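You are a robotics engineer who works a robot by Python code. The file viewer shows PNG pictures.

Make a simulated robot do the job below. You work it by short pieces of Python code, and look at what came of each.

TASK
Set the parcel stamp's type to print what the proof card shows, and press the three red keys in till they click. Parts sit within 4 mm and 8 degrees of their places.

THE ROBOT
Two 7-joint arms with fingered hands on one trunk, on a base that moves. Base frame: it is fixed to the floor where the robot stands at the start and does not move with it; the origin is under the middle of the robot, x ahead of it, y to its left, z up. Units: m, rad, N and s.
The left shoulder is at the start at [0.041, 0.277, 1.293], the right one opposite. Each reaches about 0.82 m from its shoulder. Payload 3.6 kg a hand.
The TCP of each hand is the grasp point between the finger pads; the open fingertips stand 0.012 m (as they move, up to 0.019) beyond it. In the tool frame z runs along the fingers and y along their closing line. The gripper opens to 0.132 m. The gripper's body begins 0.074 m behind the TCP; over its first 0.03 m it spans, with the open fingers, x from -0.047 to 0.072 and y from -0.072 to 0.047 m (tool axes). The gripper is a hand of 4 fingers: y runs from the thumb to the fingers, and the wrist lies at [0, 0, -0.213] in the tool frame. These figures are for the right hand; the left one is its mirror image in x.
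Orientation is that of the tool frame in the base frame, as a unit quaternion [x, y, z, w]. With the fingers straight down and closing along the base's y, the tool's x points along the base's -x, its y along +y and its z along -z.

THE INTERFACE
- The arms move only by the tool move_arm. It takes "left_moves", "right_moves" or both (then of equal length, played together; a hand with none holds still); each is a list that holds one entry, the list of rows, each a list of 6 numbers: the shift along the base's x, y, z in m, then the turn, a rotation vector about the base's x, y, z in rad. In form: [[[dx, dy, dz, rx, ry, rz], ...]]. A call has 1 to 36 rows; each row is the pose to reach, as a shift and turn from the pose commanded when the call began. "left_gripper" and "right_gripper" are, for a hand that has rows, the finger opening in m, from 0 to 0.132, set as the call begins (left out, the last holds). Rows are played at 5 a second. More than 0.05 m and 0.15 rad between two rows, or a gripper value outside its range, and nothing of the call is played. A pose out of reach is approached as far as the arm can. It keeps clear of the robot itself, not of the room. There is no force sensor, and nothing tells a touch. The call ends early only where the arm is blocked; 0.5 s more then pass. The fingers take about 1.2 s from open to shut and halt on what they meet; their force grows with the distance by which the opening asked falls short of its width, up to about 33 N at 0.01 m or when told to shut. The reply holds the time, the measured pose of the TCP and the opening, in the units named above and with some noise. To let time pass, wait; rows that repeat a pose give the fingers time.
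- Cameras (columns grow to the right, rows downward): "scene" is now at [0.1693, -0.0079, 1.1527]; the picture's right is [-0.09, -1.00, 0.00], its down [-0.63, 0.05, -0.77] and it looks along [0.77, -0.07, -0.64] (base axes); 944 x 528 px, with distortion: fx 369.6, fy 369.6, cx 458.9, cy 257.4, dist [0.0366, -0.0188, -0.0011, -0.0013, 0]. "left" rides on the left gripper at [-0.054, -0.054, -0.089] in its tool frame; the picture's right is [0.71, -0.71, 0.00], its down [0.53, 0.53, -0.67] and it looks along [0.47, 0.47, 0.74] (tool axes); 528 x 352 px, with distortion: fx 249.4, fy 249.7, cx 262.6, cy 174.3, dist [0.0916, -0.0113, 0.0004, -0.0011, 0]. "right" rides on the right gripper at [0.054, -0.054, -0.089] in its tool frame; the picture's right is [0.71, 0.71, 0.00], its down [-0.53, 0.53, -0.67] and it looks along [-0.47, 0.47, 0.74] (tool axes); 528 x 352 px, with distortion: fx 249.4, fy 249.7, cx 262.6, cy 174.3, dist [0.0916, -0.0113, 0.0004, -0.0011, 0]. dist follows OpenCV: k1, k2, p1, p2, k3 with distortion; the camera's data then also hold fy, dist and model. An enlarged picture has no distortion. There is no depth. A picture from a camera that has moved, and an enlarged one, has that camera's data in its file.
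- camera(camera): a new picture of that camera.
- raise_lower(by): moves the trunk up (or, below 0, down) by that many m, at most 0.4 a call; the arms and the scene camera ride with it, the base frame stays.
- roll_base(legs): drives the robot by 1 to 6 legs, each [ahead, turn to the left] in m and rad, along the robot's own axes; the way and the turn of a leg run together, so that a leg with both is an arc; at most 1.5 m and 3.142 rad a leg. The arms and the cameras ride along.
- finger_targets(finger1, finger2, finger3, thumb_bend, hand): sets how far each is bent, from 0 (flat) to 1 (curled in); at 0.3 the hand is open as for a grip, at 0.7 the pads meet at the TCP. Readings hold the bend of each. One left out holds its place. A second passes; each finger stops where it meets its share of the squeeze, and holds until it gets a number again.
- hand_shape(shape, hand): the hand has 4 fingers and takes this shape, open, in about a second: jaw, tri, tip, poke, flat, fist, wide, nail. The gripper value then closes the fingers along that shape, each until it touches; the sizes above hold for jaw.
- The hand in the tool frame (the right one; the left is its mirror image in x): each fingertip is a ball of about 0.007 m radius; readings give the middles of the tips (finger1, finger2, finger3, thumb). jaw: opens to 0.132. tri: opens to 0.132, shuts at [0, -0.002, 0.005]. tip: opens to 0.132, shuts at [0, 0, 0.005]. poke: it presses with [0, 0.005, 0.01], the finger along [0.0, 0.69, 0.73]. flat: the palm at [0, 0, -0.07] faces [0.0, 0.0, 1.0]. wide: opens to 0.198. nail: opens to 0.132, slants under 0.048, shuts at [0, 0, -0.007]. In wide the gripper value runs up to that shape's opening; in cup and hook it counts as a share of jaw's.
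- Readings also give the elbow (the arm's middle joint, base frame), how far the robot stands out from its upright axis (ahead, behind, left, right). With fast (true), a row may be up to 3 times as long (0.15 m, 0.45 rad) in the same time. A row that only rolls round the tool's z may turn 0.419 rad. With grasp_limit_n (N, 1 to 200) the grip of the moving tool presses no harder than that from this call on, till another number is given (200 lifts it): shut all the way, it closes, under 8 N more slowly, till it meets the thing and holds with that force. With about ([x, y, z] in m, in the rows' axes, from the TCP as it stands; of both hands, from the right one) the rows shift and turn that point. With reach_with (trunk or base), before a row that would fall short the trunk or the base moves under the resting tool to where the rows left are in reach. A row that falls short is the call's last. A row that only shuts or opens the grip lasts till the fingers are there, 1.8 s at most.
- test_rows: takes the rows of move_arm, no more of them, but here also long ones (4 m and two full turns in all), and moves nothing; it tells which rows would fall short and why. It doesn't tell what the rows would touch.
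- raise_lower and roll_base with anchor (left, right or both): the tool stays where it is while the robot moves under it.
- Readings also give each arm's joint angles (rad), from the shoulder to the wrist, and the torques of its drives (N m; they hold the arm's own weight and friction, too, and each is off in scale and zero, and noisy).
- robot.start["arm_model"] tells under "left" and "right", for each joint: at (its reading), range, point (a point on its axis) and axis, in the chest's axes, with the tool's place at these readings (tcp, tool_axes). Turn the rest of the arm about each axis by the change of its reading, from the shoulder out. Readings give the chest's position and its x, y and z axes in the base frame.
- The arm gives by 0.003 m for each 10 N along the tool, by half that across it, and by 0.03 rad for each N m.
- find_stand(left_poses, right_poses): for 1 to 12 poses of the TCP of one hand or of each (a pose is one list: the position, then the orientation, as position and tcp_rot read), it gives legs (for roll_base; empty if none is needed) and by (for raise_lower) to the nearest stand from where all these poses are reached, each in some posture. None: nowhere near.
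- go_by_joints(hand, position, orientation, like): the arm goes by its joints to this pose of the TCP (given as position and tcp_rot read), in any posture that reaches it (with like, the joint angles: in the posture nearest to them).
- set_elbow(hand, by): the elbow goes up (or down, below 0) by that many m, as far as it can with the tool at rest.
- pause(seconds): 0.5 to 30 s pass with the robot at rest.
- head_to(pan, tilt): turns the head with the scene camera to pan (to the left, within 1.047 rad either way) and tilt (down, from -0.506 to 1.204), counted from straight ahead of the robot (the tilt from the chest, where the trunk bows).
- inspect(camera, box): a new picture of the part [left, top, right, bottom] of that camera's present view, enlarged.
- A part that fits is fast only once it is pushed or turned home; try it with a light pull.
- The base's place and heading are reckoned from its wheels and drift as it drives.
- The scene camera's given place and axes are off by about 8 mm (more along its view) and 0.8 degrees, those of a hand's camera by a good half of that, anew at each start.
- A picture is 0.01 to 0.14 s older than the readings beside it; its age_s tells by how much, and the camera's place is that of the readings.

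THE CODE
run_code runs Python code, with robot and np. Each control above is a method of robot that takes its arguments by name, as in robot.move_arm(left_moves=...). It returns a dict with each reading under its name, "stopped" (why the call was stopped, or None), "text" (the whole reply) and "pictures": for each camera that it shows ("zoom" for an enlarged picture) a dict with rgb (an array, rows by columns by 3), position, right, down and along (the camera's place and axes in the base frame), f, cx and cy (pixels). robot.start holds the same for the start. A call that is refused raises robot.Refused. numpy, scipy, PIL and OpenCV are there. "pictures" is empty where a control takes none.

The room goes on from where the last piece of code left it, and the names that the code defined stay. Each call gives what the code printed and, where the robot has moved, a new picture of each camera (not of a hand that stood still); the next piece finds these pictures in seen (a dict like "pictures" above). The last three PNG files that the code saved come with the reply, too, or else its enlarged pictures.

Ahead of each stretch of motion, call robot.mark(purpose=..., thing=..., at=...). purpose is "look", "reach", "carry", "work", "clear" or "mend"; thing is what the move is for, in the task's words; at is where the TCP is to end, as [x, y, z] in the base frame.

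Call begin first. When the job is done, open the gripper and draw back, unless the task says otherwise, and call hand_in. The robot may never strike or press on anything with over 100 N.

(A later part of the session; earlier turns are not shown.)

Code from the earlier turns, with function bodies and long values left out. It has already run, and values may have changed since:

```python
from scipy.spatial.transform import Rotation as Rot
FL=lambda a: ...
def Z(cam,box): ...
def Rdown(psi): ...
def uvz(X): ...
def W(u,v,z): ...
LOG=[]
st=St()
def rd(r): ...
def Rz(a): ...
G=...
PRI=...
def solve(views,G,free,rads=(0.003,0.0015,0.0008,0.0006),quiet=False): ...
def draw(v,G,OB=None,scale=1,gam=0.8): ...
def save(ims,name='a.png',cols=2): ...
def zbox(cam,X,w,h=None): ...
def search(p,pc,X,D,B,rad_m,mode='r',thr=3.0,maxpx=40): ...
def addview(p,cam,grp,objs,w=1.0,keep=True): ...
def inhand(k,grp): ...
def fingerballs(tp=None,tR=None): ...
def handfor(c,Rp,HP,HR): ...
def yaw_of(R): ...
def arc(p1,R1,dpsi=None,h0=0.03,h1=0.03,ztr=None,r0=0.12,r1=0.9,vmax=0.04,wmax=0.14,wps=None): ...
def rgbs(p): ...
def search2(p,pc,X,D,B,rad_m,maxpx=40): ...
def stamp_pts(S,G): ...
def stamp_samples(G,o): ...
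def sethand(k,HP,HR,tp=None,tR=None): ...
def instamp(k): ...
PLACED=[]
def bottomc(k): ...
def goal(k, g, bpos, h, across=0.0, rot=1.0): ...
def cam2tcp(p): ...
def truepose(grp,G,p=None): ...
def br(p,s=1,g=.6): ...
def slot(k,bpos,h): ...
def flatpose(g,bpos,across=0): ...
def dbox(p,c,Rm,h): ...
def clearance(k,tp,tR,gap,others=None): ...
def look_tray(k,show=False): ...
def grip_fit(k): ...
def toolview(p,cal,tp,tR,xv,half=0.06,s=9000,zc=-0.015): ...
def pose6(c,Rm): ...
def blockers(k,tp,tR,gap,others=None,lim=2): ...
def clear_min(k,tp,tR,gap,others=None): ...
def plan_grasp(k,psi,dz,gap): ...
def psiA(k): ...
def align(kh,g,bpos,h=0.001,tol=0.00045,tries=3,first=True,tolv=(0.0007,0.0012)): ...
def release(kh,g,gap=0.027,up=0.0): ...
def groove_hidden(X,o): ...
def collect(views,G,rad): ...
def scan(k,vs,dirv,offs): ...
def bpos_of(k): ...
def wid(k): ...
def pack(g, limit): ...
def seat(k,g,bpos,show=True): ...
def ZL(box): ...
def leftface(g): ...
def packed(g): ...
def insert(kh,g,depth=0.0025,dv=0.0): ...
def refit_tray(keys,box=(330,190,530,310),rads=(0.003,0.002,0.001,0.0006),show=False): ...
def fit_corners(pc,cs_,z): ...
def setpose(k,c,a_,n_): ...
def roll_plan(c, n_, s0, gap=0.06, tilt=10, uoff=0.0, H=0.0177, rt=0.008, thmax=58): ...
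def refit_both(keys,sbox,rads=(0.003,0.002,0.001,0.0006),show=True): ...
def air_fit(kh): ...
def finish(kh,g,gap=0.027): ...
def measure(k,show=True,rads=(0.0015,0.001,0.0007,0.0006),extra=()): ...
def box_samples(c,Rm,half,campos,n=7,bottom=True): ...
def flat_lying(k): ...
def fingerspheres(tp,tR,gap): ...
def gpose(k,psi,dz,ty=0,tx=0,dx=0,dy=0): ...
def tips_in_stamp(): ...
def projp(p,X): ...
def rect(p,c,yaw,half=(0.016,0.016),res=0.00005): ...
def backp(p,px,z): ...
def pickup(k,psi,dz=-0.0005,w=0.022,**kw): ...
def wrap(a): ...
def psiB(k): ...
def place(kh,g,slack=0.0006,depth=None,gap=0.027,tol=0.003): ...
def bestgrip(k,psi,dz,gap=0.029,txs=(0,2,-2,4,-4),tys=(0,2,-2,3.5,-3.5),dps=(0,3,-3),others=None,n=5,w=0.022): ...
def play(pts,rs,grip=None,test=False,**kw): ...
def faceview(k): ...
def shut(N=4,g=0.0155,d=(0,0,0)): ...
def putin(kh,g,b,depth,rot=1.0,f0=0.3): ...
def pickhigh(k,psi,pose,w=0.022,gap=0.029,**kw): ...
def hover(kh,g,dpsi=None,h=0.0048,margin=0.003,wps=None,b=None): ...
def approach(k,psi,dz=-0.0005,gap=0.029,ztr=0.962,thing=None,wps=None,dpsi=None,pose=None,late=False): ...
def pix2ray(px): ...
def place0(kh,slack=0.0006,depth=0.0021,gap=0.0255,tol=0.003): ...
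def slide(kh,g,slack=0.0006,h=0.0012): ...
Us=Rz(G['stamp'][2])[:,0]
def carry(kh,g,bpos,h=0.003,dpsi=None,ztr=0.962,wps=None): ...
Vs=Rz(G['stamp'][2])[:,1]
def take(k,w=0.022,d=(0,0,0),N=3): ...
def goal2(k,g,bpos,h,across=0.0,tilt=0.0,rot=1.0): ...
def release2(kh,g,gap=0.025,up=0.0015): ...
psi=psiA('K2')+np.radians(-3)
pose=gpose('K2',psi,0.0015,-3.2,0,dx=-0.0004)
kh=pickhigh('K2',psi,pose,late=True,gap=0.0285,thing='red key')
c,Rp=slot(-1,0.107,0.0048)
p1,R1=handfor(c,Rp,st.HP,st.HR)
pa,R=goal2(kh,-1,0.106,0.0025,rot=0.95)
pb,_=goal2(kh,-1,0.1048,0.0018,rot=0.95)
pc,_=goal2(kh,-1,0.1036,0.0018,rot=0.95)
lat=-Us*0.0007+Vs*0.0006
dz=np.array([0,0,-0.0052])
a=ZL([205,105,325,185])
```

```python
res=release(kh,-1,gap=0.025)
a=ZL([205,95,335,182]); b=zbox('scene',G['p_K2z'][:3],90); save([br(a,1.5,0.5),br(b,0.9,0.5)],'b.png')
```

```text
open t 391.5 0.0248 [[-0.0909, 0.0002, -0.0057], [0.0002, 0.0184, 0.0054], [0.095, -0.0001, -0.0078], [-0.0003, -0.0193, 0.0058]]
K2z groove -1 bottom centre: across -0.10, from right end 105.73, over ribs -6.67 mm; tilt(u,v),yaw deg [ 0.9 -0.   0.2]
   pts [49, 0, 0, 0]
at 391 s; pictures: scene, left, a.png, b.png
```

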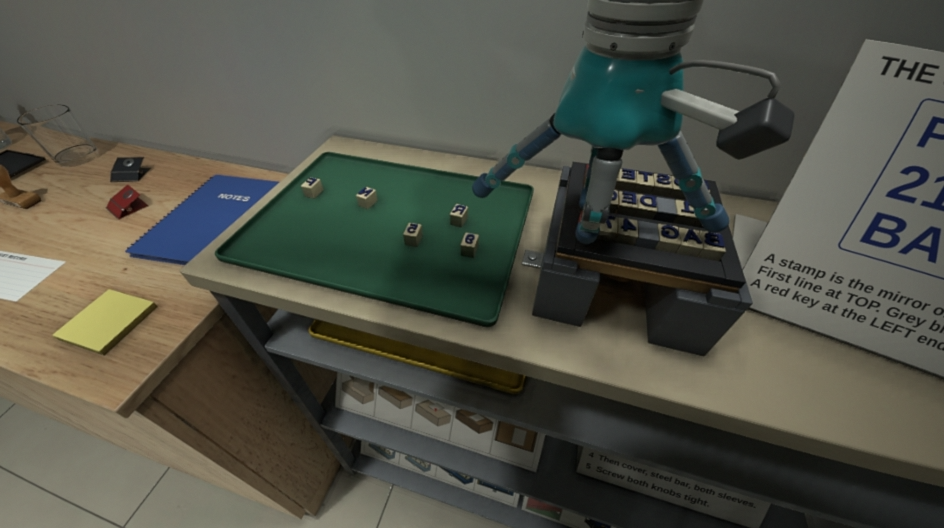

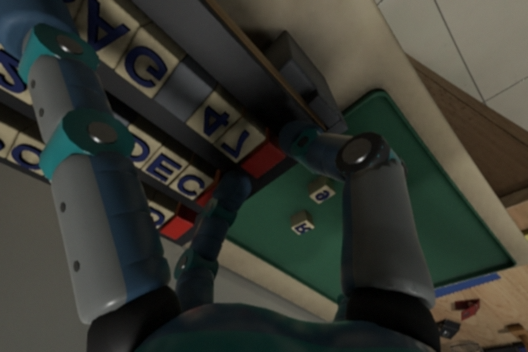

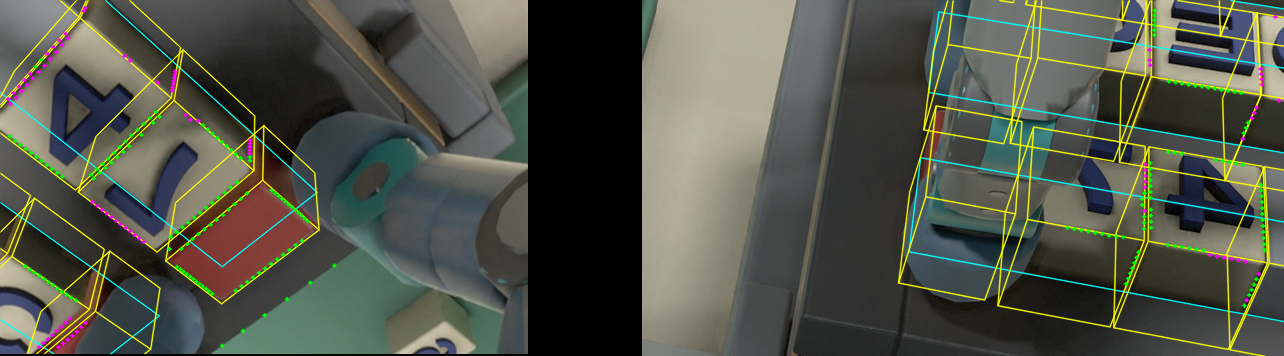

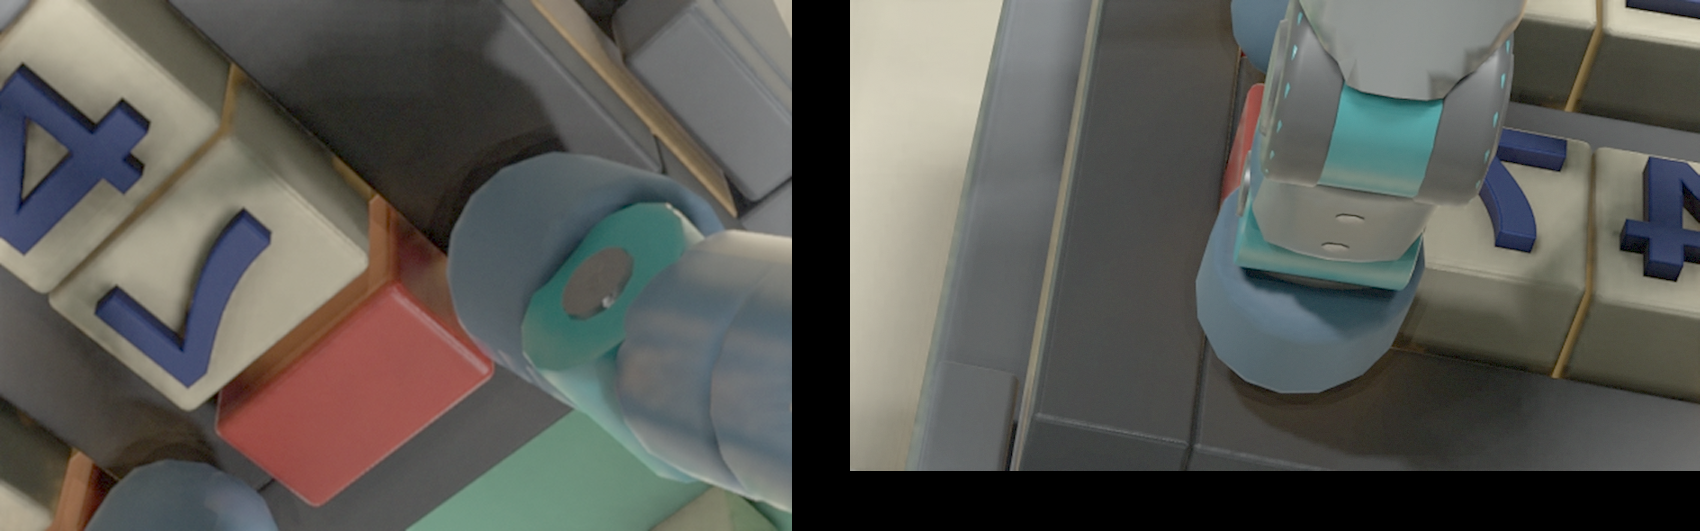

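```python
Rpress=Rdown(G['stamp'][2]-np.pi/2)
def keytop(g,b=0.105): 
    x=G['stamp']; return np.array([x[0],x[1],x[3]])+Rz(x[2])@np.array([g*G['sdim'][2],-G['sdim'][0]/2+b,0.0100])
pt=keytop(-1)-Rpress.apply([0,0.005,0.012])
robot.mark(purpose='reach',thing='red key of the bottom line',at=FL(pt))
p1=pt+[0,0,0.028]; p0=st.cp.copy(); R0=st.cR
from scipy.spatial.transform import Slerp
sl=Slerp([0,1],Rot.concatenate([R0,Rpress]))
pts=[p0+[0,0,0.008],p0+[0,0,0.018],(p0+[0,0,0.028]+p1)/2,p1]; rs=[R0,sl(0.2),sl(0.7),Rpress]
r=play(pts,rs,grasp_limit_n=200)
r=robot.hand_shape(shape='poke',hand='left'); rd(r); print(r['left_fingertips'],r['left_bend'],r['left_finger_gap'],r['left_joint torques'])
a=ZL([130,90,370,250]); b=Z('scene',[520,120,700,260]); save([br(a,1.5,0.5),br(b,1,0.5)],'b.png')
```

```text
t 392.8 uvz [0.6421 0.035  0.9656] err mm [-0.8  1.3  1.9] rot mrad [ 2.  6. -0.] gap 0.0246 
[[-0.017, -0.0001, -0.0241], [0.0002, 0.0179, -0.0255], [0.0182, -0.0001, -0.0251], [-0.0001, 0.0015, 0.005]] [0.77, 0.77, 0.76, 0.92] 0.0 [11.51, 3.15, 6.01, 0.18, 0.02, -0.07, 0.02]
at 394 s; pictures: scene, left, b.png
```

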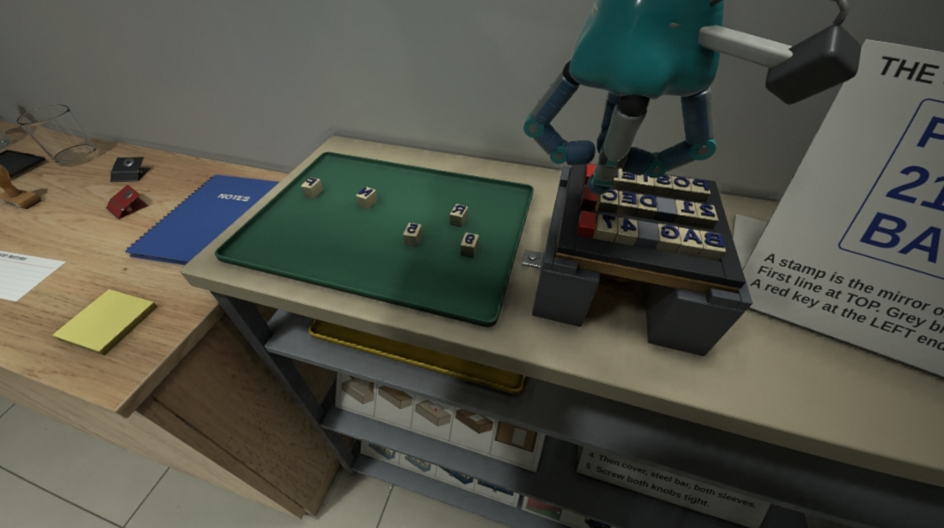

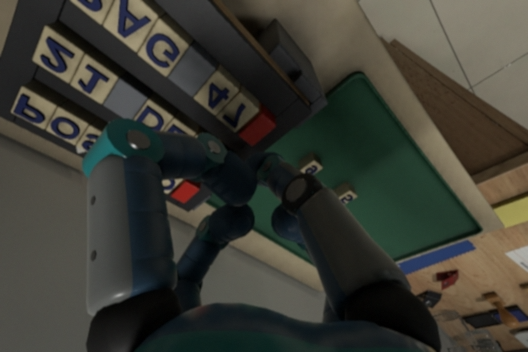

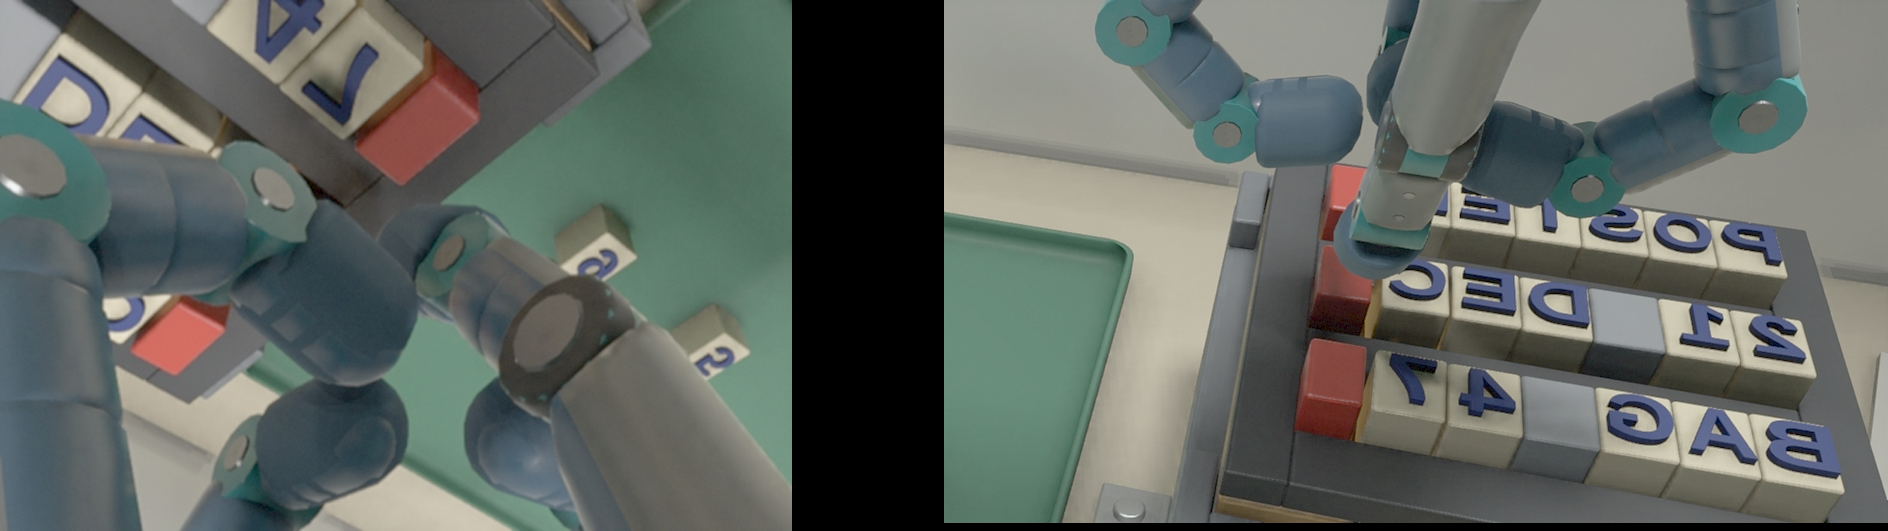

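```python
def survey(keys,boxes=([560,190,640,245],[570,155,650,210],[545,140,765,300]),balls=True,show=True):
    st.n+=1; gs='s%d'%st.n; objs=['stamp']+PLACED
    vs=[addview(Z('scene',list(b)),'scene',gs,objs,keep=False) for b in boxes]
    FB=[(st.p+st.R.apply(np.array(st.r['left_fingertips'][3])+d),0.011) for d in ([0,0,0],[0,-0.008,-0.008],[0,-0.015,-0.02],[0,-0.02,-0.035],[0,-0.025,-0.05])] if balls else []
    for v in vs: v['balls']=FB; v['n']=14; v['only']=['stamp']
    solve(vs,G,['v_'+gs],rads=(0.002,0.001,0.0006),quiet=True)
    for v in vs: v['only']=list(keys)
    old={k:G['p_'+k].copy() for k in keys}
    for k in keys: PRI['p_'+k]=(G['p_'+k].copy(),np.array([.0003,.0003,.002,.02,.02,.02])*[1,1,1,1,1,1]); PRI['p_'+k][1][:2]=0.0006
    OB,sd=solve(vs,G,['p_'+k for k in keys],rads=(0.0018,0.001,0.0006),quiet=True)
    res={k:instamp(k) for k in keys}; print([sum(len(o['r']) for o in OB if o['k']==k) for k in keys])
    if show: save([draw(vs[0],G,OB,1,0.5),draw(vs[1],G,OB,1,0.5)],'a.png')
    for k in keys: G['p_'+k]=old[k]
    return res
S0=survey(['K2z','K3z','K1z','7z','Cz','4z','E2z'])
B0=Z('scene',[570,195,630,240]); save([br(B0,1,0.5)],'b.png')
```

```text
K2z groove -1 bottom centre: across 0.03, from right end 105.31, over ribs -6.63 mm; tilt(u,v),yaw deg [-0.3 -1.7  0.2]
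K3z groove 0 bottom centre: across -0.31, from right end 105.01, over ribs -6.51 mm; tilt(u,v),yaw deg [-0.9  0.1  0.2]
K1z groove 1 bottom centre: across -0.02, from right end 104.49, over ribs -6.80 mm; tilt(u,v),yaw deg [ 0.  -0.  -0.4]
7z groove -1 bottom centre: across 0.13, from right end 88.90, over ribs -7.57 mm; tilt(u,v),yaw deg [-0.4 -0.2 -1.3]
Cz groove 0 bottom centre: across 0.10, from right end 88.78, over ribs -7.03 mm; tilt(u,v),yaw deg [-0.1 -1.3  1.2]
4z groove -1 bottom centre: across 0.56, from right end 72.84, over ribs -7.50 mm; tilt(u,v),yaw deg [ 0.4 -1.8 -0. ]
E2z groove 0 bottom centre: across 0.06, from right end 72.18, over ribs -6.99 mm; tilt(u,v),yaw deg [-0.1 -1.5  0.6]
[120, 83, 24, 88, 108, 117, 132]
at 394 s; pictures: a.png, b.png
```

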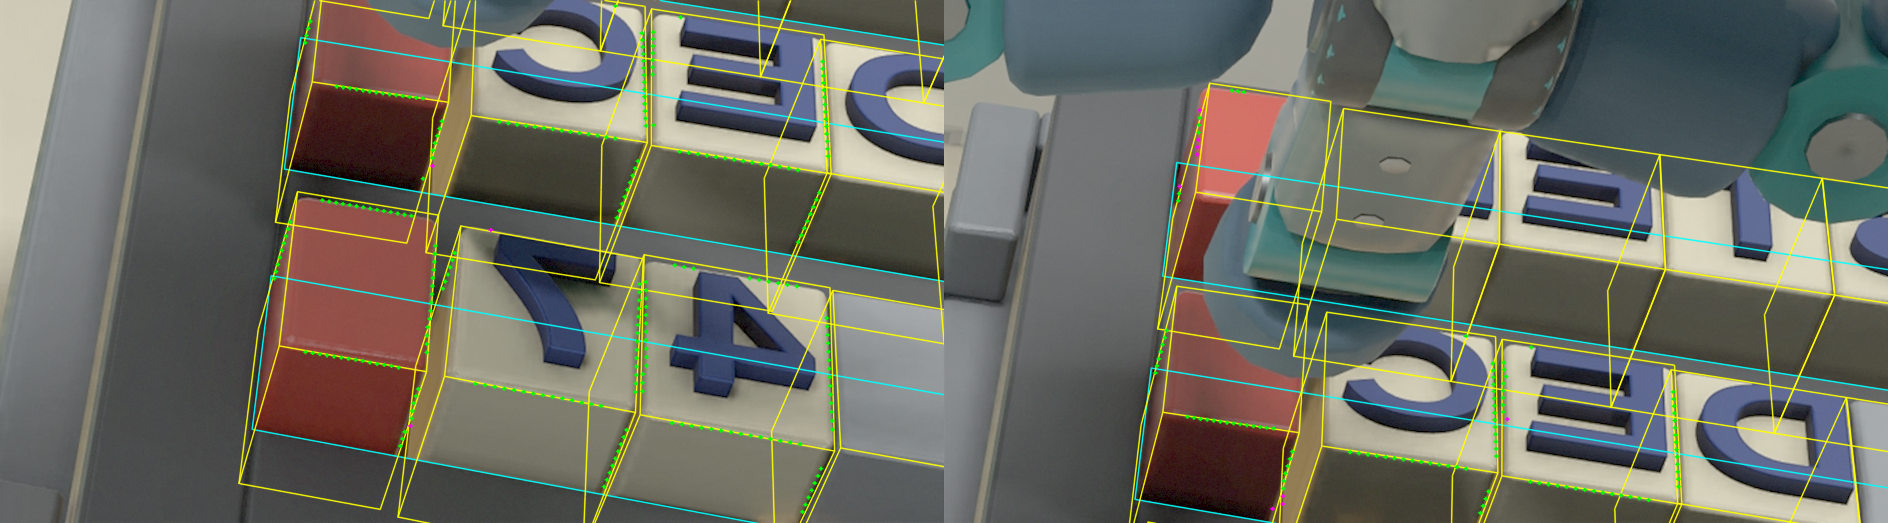

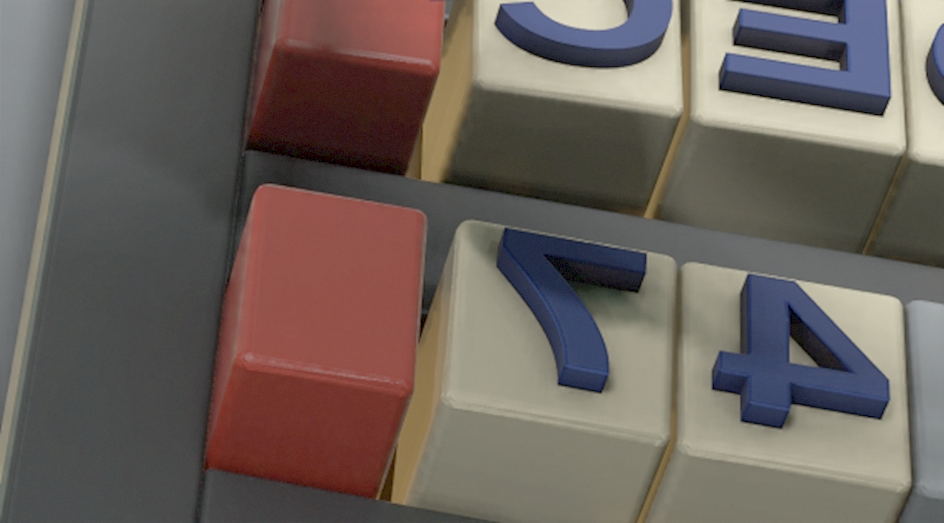

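```python
def presspt(g): return keytop(g,0.1050)+[0,0,0.0004]-Rpress.apply([0,0.003,0.0122])-W(0.0004,0.0005,-0.0003)
pt=presspt(-1); tq0=np.array(st.r['left_joint torques']); q0=np.array(st.r['left_joint angles'])
robot.mark(purpose='work',thing='red key of the bottom line',at=FL(pt-[0,0,0.008]))
hs=[0.018,0.008,0.002,-0.001,-0.004,-0.0065,-0.008]
r=play([pt+[0,0,h] for h in hs],[Rpress]*len(hs)); print(r['left_fingertips'],r['left_bend'],r['left_joint torques'],'before',tq0)
AM=robot.start['arm_model']['left']; print(AM if len(str(AM))<1500 else str(AM)[:1500])
a=ZL([170,90,350,210]); b=zbox('scene',keytop(-1)+[0,0,0.005],110); save([br(a,1.5,0.5),br(b,1,0.5)],'b.png')
```

```text
t 396.2 uvz [0.643  0.0333 0.9341] err mm [-1.4  0.1  5.5] rot mrad [ 1.  4. -0.] gap 0.0 
[[-0.0194, 0.0, -0.027], [-0.0011, 0.0203, -0.0276], [0.019, 0.0004, -0.0269], [0.0004, 0.0008, 0.0045]] [0.77, 0.77, 0.77, 0.91] [10.04, 3.55, 4.92, -0.4, -0.41, -0.32, 0.04] before [11.51  3.15  6.01  0.18  0.02 -0.07  0.02]
{'at': [1.55247, 0.80233, -1.13935, 1.45665, -1.46381, 1.73835, -0.58189], 'range': [[-1.15192, 2.96706], [-0.40143, 2.56563], [-2.56563, 2.56563], [0.03491, 2.51327], [-2.86234, 2.86234], [-2.00713, 2.00713], [-3.00197, 3.00197]], 'point': [[0.0187, 0.2146, 0.0015], [0.0388, 0.2768, 0.0204], [0.1208, 0.3203, 0.0323], [0.3252, 0.3961, 0.0648], [0.399, 0.3366, 0.0837], [0.5051, 0.1754, 0.1171], [0.5054, 0.1754, 0.0621]], 'axis': [[0.0003, -0.9553, -0.2955], [0.0174, -0.2955, 0.9552], [-0.8762, -0.4647, -0.1278], [0.1856, -0.0807, -0.9793], [-0.5417, 0.8231, -0.1705], [0.8349, 0.5504, 0.0039], [-0.0053, 0.001, 1.0]], 'slides': [False, False, False, False, False, False, False], 'tcp': [0.5062, 0.1752, -0.0958], 'tool_axes': [[-1.0, -0.0009, -0.0053], [-0.0009, 1.0, -0.001], [0.0053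, -0.001, -1.0]]}
at 396 s; pictures: scene, left, b.png
```

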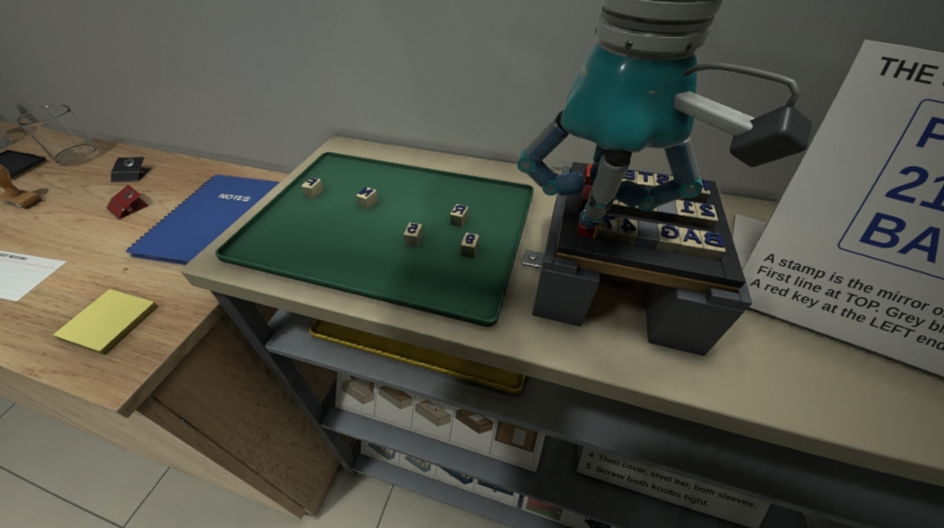

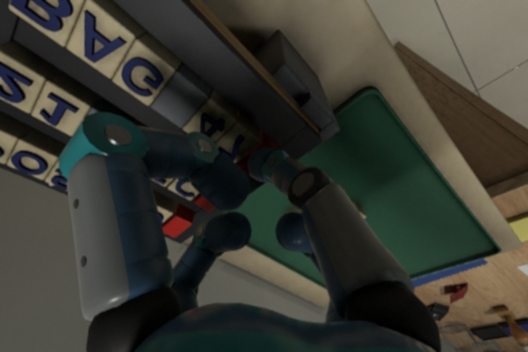

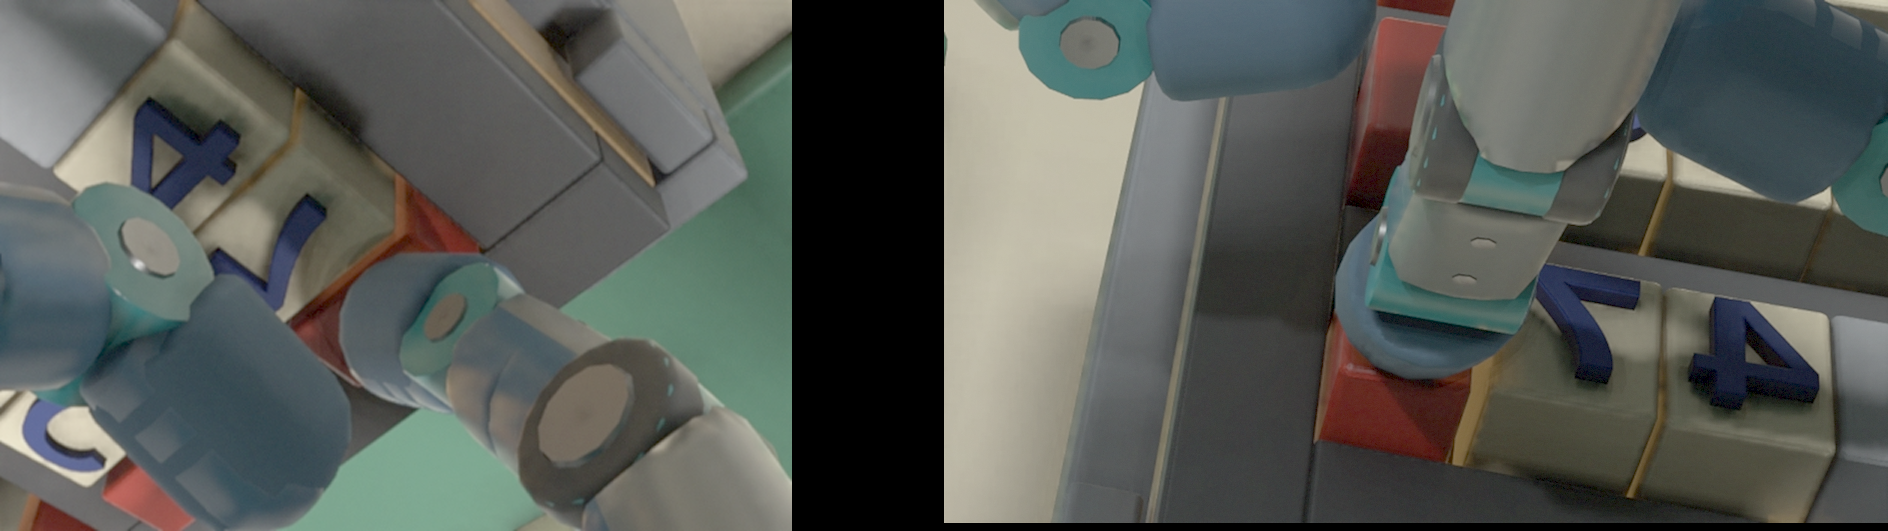

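```python
def jac(r):
    q=np.array(r['left_joint angles'])-np.array(AM['at']); P=[np.array(p) for p in AM['point']]; A=[np.array(a) for a in AM['axis']]; tcp=np.array(AM['tcp'])
    for i in range(7):
        Ri=Rot.from_rotvec(A[i]*q[i])
        for j in range(i+1,7): P[j]=P[i]+Ri.apply(P[j]-P[i]); A[j]=Ri.apply(A[j])
        tcp=P[i]+Ri.apply(tcp-P[i])
    C=np.array(r['chest axes']).T
    return np.array([C@np.cross(A[i],tcp-P[i]) for i in range(7)])
J=jac(st.r); print('dz/dq',np.round(J[:,2],3),'dtau',np.round(np.array(st.r['left_joint torques'])-tq0,2))
B1=Z('scene',[570,195,630,240]); save([br(B0,1,0.5),br(B1,1,0.5)],'b.png')
S1=survey(['K2z','7z','4z'],show=False)
```

```text
dz/dq [ 0.384  0.051  0.301  0.052  0.     0.001 -0.   ] dtau [-1.47  0.4  -1.09 -0.58 -0.43 -0.25  0.02]
K2z groove -1 bottom centre: across -0.21, from right end 105.01, over ribs -7.42 mm; tilt(u,v),yaw deg [-0.1  0.   0.4]
7z groove -1 bottom centre: across 0.05, from right end 89.14, over ribs -7.37 mm; tilt(u,v),yaw deg [-0.1 -0.5 -0.8]
4z groove -1 bottom centre: across 0.53, from right end 72.93, over ribs -7.42 mm; tilt(u,v),yaw deg [ 0.7 -1.7  0.2]
[16, 72, 119]
at 396 s; pictures: b.png
```

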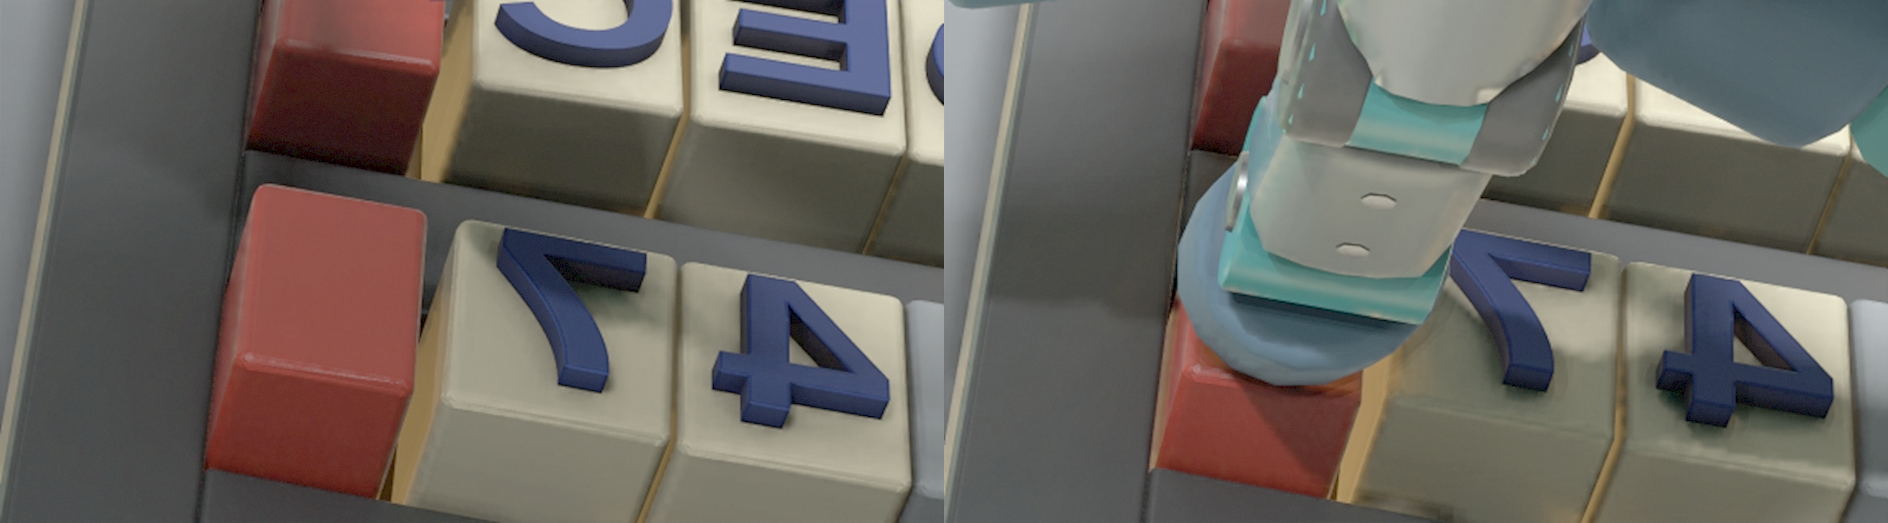

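```python
dt=np.array(st.r['left_joint torques'])-tq0
F=np.linalg.lstsq(-J,dt,rcond=None)[0]; print('force on hand (u,v,z)',uvz(F),'resid',np.round(dt+J@F,2)); print(np.round(J,3))
print(st.r['text'])
print(np.round([ (l[2]-l[1])[2]*1e3 for l in LOG[-15:]],1))
```

```text
force on hand (u,v,z) [-1.6262  0.2973  4.7195] resid [-0.13  0.16  0.1   0.17 -0.09 -0.17  0.02]
[[ 0.169 -0.254  0.384]
 [ 0.497  0.209  0.051]
 [-0.032 -0.29   0.301]
 [-0.338  0.045  0.052]
 [-0.192  0.078  0.   ]
 [ 0.081  0.197  0.001]
 [-0.    -0.    -0.   ]]
t: 396.2
left_position: [0.601, -0.2311, 0.9341]
left_tcp_rot: [0.842, 0.54, -0.001, -0.002]
left_finger_gap: 0.0
left_shape: poke
left_bend: [0.77, 0.77, 0.77, 0.91]
left_fingertips: [[-0.0194, 0.0, -0.027], [-0.0011, 0.0203, -0.0276], [0.019, 0.0004, -0.0269], [0.0004, 0.0008, 0.0045]]
left_joint angles: [1.299, 0.487, -1.463, 1.59, -1.78, 1.337, -1.614]
left_joint torques: [10.04, 3.55, 4.92, -0.4, -0.41, -0.32, 0.04]
left_elbow: [0.6824, 0.0381, 1.2189]
right_position: [0.1693, -0.395, 0.7478]
right_tcp_rot: [0.862, 0.365, 0.349, 0.038]
right_finger_gap: 0.1318
right_shape: jaw
right_bend: [0.3, 0.3, 0.3, 0.3]
right_fingertips: [[0.0723, 0.0, 0.0046], [-0.0002, 0.0718, 0.0052], [-0.0721, -0.0006, 0.0049], [-0.0003, -0.0726, 0.0059]]
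right_joint angles: [-0.745, 0.26, 0.105, 1.883, -1.988, 0.998, 2.7]
right_joint torques: [-3.29, 2.69, 1.18, 5.39, 0.36, -0.02, -0.09]
right_elbow: [-0.1298, -0.2382, 1.0412]
left joints allow a turn about the tool's z of: [1.396, -5.061]
trunk travel left (down, up): [-0.55, 0.126]
robot x, y, heading: [0.2117, -0.0506, -0.58]
stands out: [0.493, 0.261, 0.394, 0.482]
chest position: [0.2157, -0.0512, 1.2739]
chest axes: [[0.8344, -0.5511, -0.0035], [0.5511, 0.8344, 0.0], [0.003, -0.0019, 1.0]]
head pan, tilt: [0.45, 0.78]
[ 1.   0.7  0.4 -0.7  1.1  2.4  0.3 -1.4 -0.9  0.4 -0.3  0.8  1.4  1.9  5.5]
at 396 s; pictures: none, as the robot has not moved
```

```python
def force(tq0=None):
    J=jac(st.r); dt=np.array(st.r['left_joint torques'])-(TQ0 if tq0 is None else tq0); F=np.linalg.lstsq(-J,dt,rcond=None)[0]; print('   force on hand (u,v,z)',np.round(uvz(F),1),'thumb',st.r['left_fingertips'][3]); return F
TQ0=tq0
hs=[-0.010,-0.012,-0.013,-0.013]
r=play([pt+[0,0,h] for h in hs],[Rpress]*len(hs)); force()
B2=Z('scene',[570,195,630,240]); save([br(B1,1,0.5),br(B2,1,0.5)],'b.png')
```

```text
t 397.5 uvz [0.6433 0.0332 0.9341] err mm [-1.2  0.  10.5] rot mrad [-1.  3. -2.] gap 0.0 
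   force on hand (u,v,z) [-4.   2.9 15.4] thumb [0.0004, 0.0008, 0.0045]
at 397 s; pictures: scene, b.png
```

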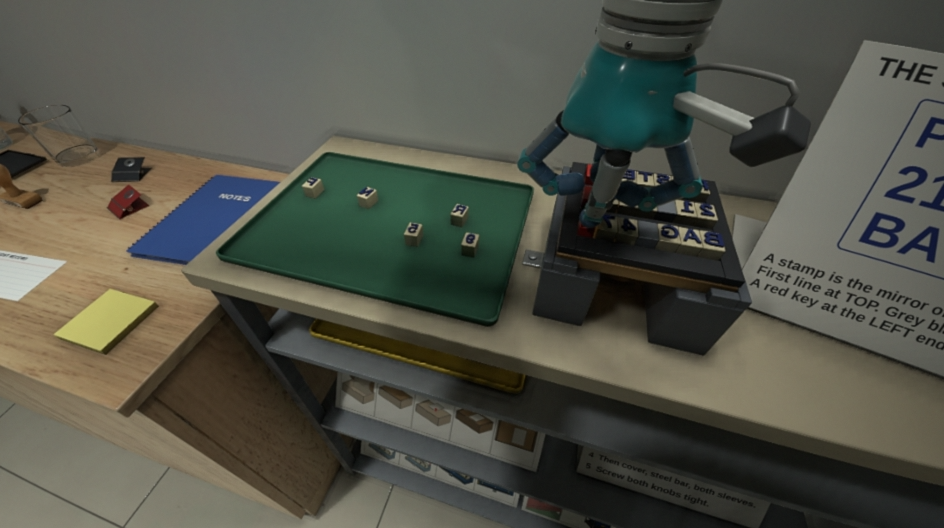

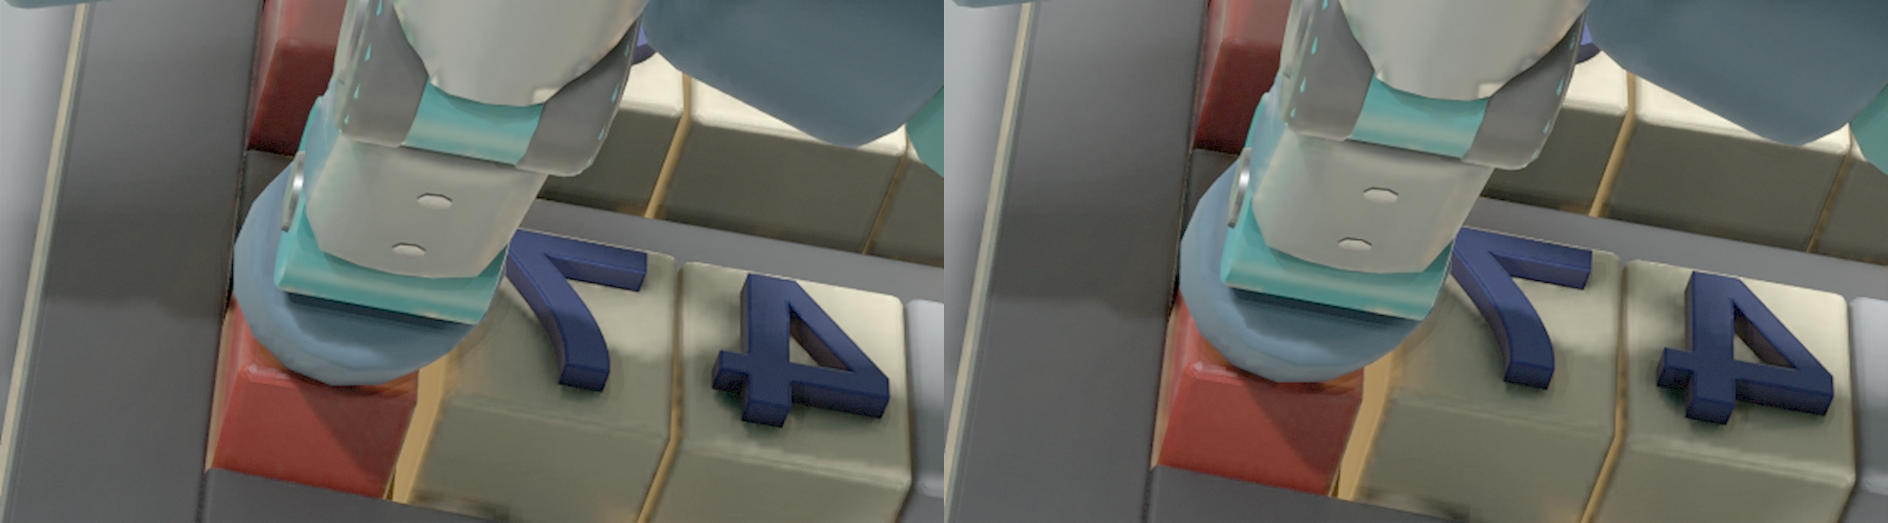

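```python
p2=presspt(0); robot.mark(purpose='reach',thing='red key of the middle line',at=FL(p2))
pts=[pt+[0,0,-0.004],pt+[0,0,0.006],pt*0.75+p2*0.25+[0,0,0.014],pt*0.3+p2*0.7+[0,0,0.015],p2+[0,0,0.012]]
r=play(pts,[Rpress]*len(pts)); force()
B3=Z('scene',[570,195,630,240]); save([br(B0,1,0.5),br(B3,1,0.5)],'b.png')
S2=survey(['K2z','7z','4z'],show=False)
```

```text
t 398.9 uvz [0.6851 0.0339 0.9498] err mm [0.7 1.1 1.2] rot mrad [ 1.  4. -0.] gap 0.0 
   force on hand (u,v,z) [ 0.3 -1.  -2.1] thumb [-0.0004, 0.0006, 0.0044]
K2z groove -1 bottom centre: across -0.21, from right end 105.00, over ribs -7.61 mm; tilt(u,v),yaw deg [-0.4 -0.  -0. ]
7z groove -1 bottom centre: across 0.08, from right end 89.22, over ribs -7.04 mm; tilt(u,v),yaw deg [-0.2 -1.  -0.4]
4z groove -1 bottom centre: across 0.49, from right end 72.92, over ribs -7.40 mm; tilt(u,v),yaw deg [ 0.2 -1.7 -0.1]
[116, 111, 117]
at 399 s; pictures: scene, left, b.png
```

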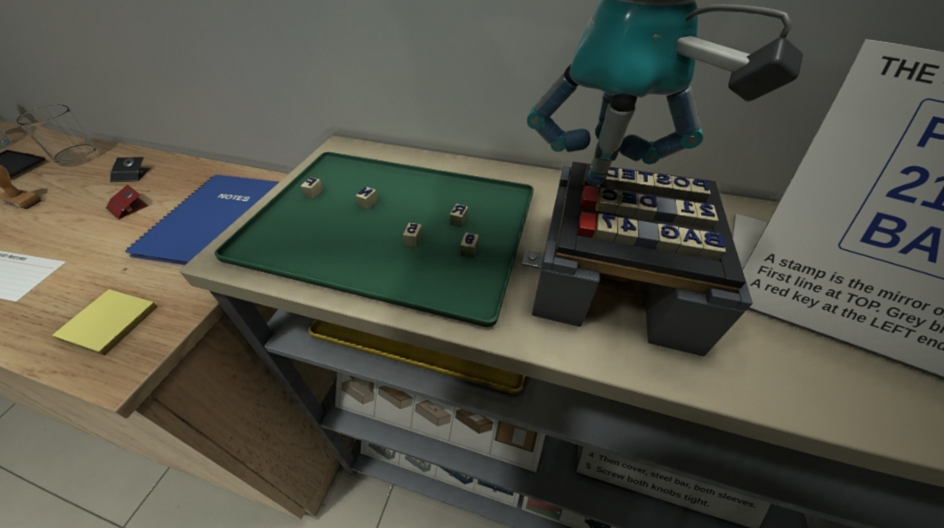

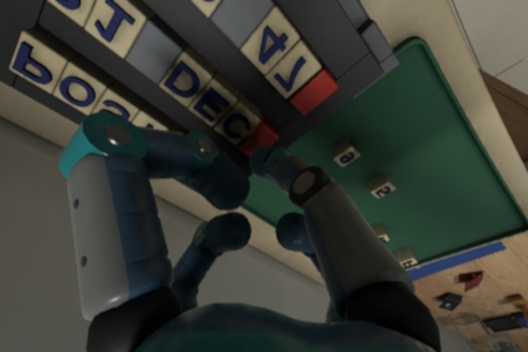

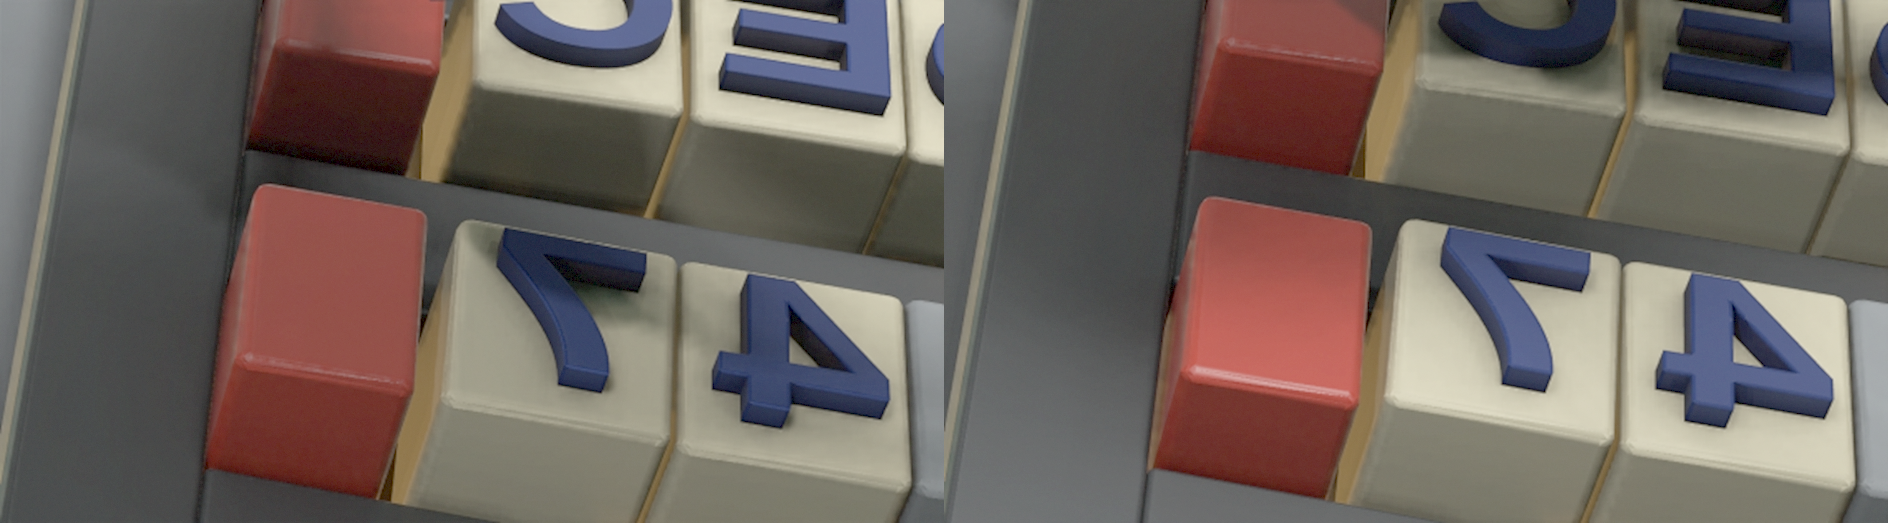

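```python
C0=Z('scene',[574,172,634,217])
robot.mark(purpose='work',thing='red key of the middle line',at=FL(p2-[0,0,0.002]))
hs=[0.004,-0.001,-0.005,-0.009,-0.012,-0.013]
r=play([p2+[0,0,h] for h in hs],[Rpress]*len(hs)); force()
p3=presspt(1); robot.mark(purpose='reach',thing='red key of the top line',at=FL(p3))
pts=[p2+[0,0,-0.004],p2+[0,0,0.006],p2*0.75+p3*0.25+[0,0,0.014],p2*0.3+p3*0.7+[0,0,0.015],p3+[0,0,0.012]]
r=play(pts,[Rpress]*len(pts))
C1=Z('scene',[574,172,634,217]); save([br(C0,1,0.5),br(C1,1,0.5)],'b.png')
S3=survey(['K2z','K3z','K1z','Cz','E2z'],show=False)
```

```text
t 400.6 uvz [0.6818 0.0331 0.9311] err mm [-2.5  0.3  7.5] rot mrad [ 0.  0. -2.] gap 0.0 
   force on hand (u,v,z) [-2.4  1.3 10.4] thumb [0.0001, 0.0032, 0.0026]
t 402.0 uvz [0.7237 0.0318 0.9492] err mm [-0.5 -0.5  0.6] rot mrad [ 1.  4. -2.] gap 0.0 
K2z groove -1 bottom centre: across -0.14, from right end 104.97, over ribs -7.68 mm; tilt(u,v),yaw deg [-0.4 -0.  -0.1]
K3z groove 0 bottom centre: across -0.43, from right end 104.93, over ribs -7.48 mm; tilt(u,v),yaw deg [-0.5 -0.1  0. ]
K1z groove 1 bottom centre: across 0.06, from right end 104.99, over ribs -6.66 mm; tilt(u,v),yaw deg [ 0.4 -1.7  1.4]
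Cz groove 0 bottom centre: across -0.11, from right end 88.77, over ribs -6.80 mm; tilt(u,v),yaw deg [-0.7 -1.4  1.4]
E2z groove 0 bottom centre: across 0.19, from right end 72.19, over ribs -7.11 mm; tilt(u,v),yaw deg [ 0.1 -1.2  0.4]
[117, 160, 96, 160, 115]
at 402 s; pictures: scene, left, b.png
```

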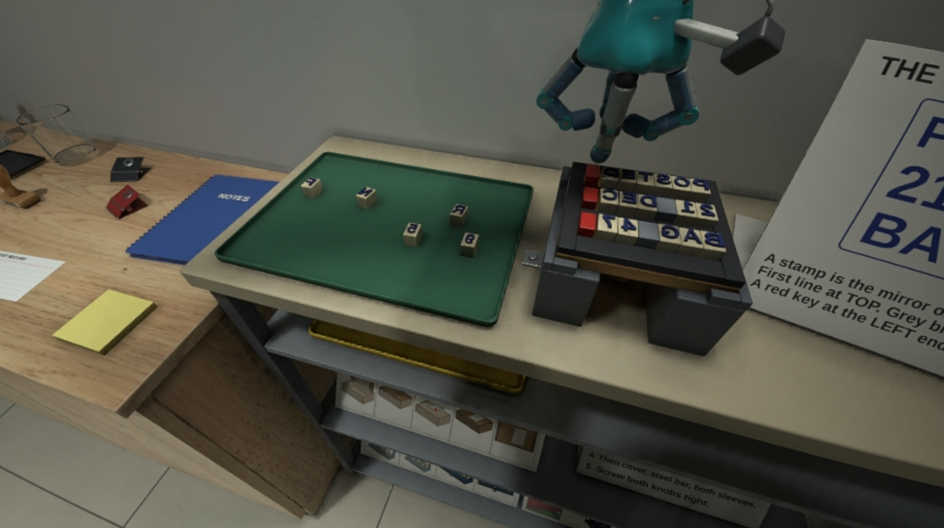

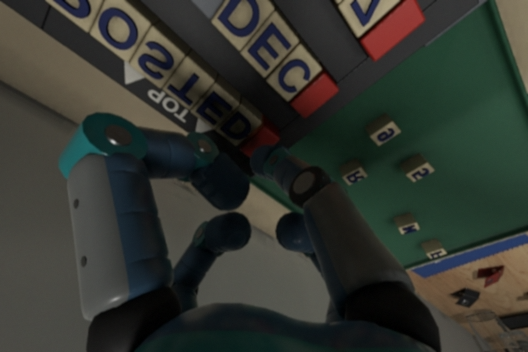

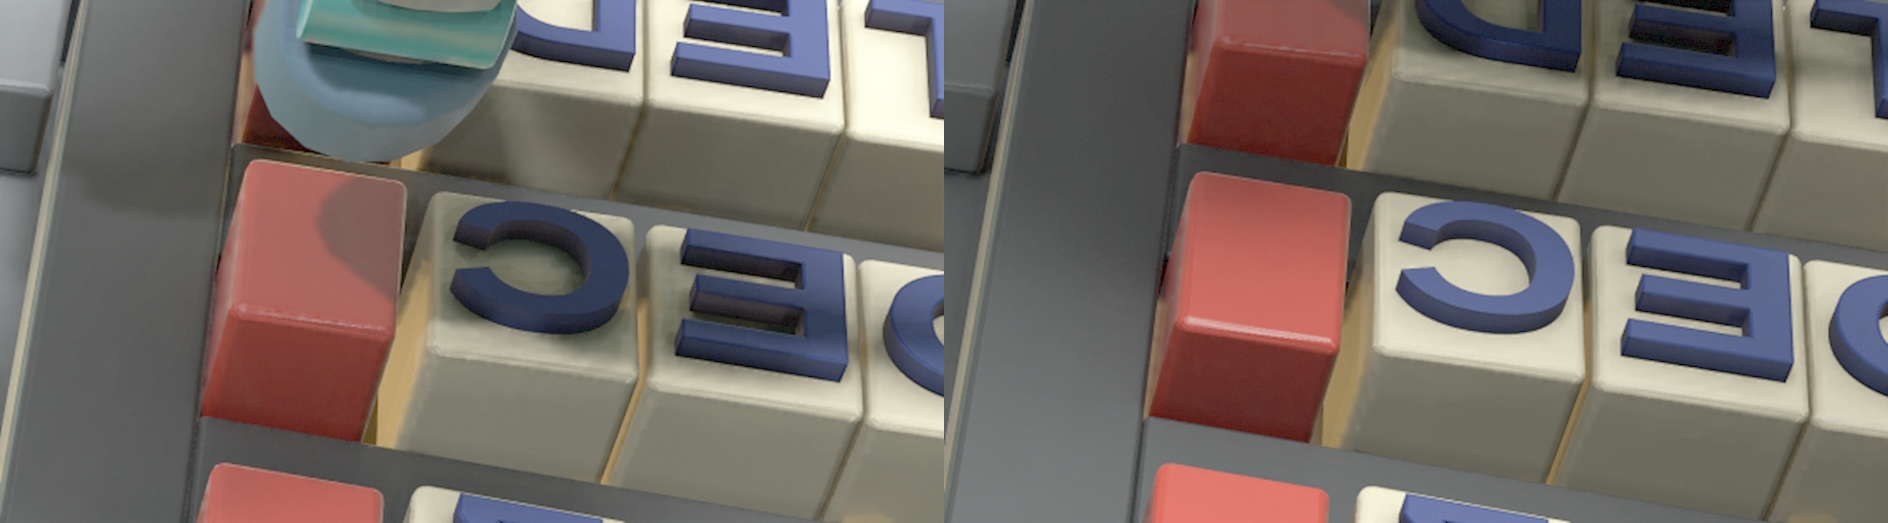

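```python
D0=Z('scene',[577,150,637,195])
robot.mark(purpose='work',thing='red key of the top line',at=FL(p3-[0,0,0.002]))
hs=[0.004,-0.001,-0.005,-0.009,-0.012,-0.013]
r=play([p3+[0,0,h] for h in hs],[Rpress]*len(hs)); force()
robot.mark(purpose='clear',thing='red keys',at=FL(p3+[0,0,0.035]))
r=play([p3+[0,0,h] for h in (-0.004,0.008,0.022,0.035)],[Rpress]*4)
D1_=Z('scene',[577,150,637,195]); save([br(D0,1,0.5),br(D1_,1,0.5)],'b.png')
S4=survey(['K2z','K3z','K1z','D1z','Cz','7z'],show=False)
```

```text
t 403.7 uvz [0.721  0.0333 0.9328] err mm [-3.2  1.   9.2] rot mrad [-2.  1. -2.] gap 0.0 
   force on hand (u,v,z) [-3.4 -0.6  8.7] thumb [-0.0004, 0.0019, 0.0043]
t 405.0 uvz [0.7259 0.0338 0.9714] err mm [ 1.7  1.5 -0.2] rot mrad [-1.  3. -2.] gap 0.0 
K2z groove -1 bottom centre: across -0.15, from right end 104.97, over ribs -7.60 mm; tilt(u,v),yaw deg [-0.4  0.  -0.1]
K3z groove 0 bottom centre: across -0.16, from right end 104.05, over ribs -7.59 mm; tilt(u,v),yaw deg [-3.3 -0.  -1.5]
K1z groove 1 bottom centre: across 0.03, from right end 104.91, over ribs -7.76 mm; tilt(u,v),yaw deg [-0.2 -1.2  1.5]
D1z groove 1 bottom centre: across -0.12, from right end 88.21, over ribs -7.85 mm; tilt(u,v),yaw deg [-1.1  0.7 -0.4]
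Cz groove 0 bottom centre: across -0.10, from right end 88.79, over ribs -6.71 mm; tilt(u,v),yaw deg [-0.6 -1.5  1.5]
7z groove -1 bottom centre: across 0.15, from right end 89.19, over ribs -6.87 mm; tilt(u,v),yaw deg [-0.2 -1.3 -0.6]
[115, 179, 116, 72, 160, 108]
at 405 s; pictures: scene, left, b.png
```

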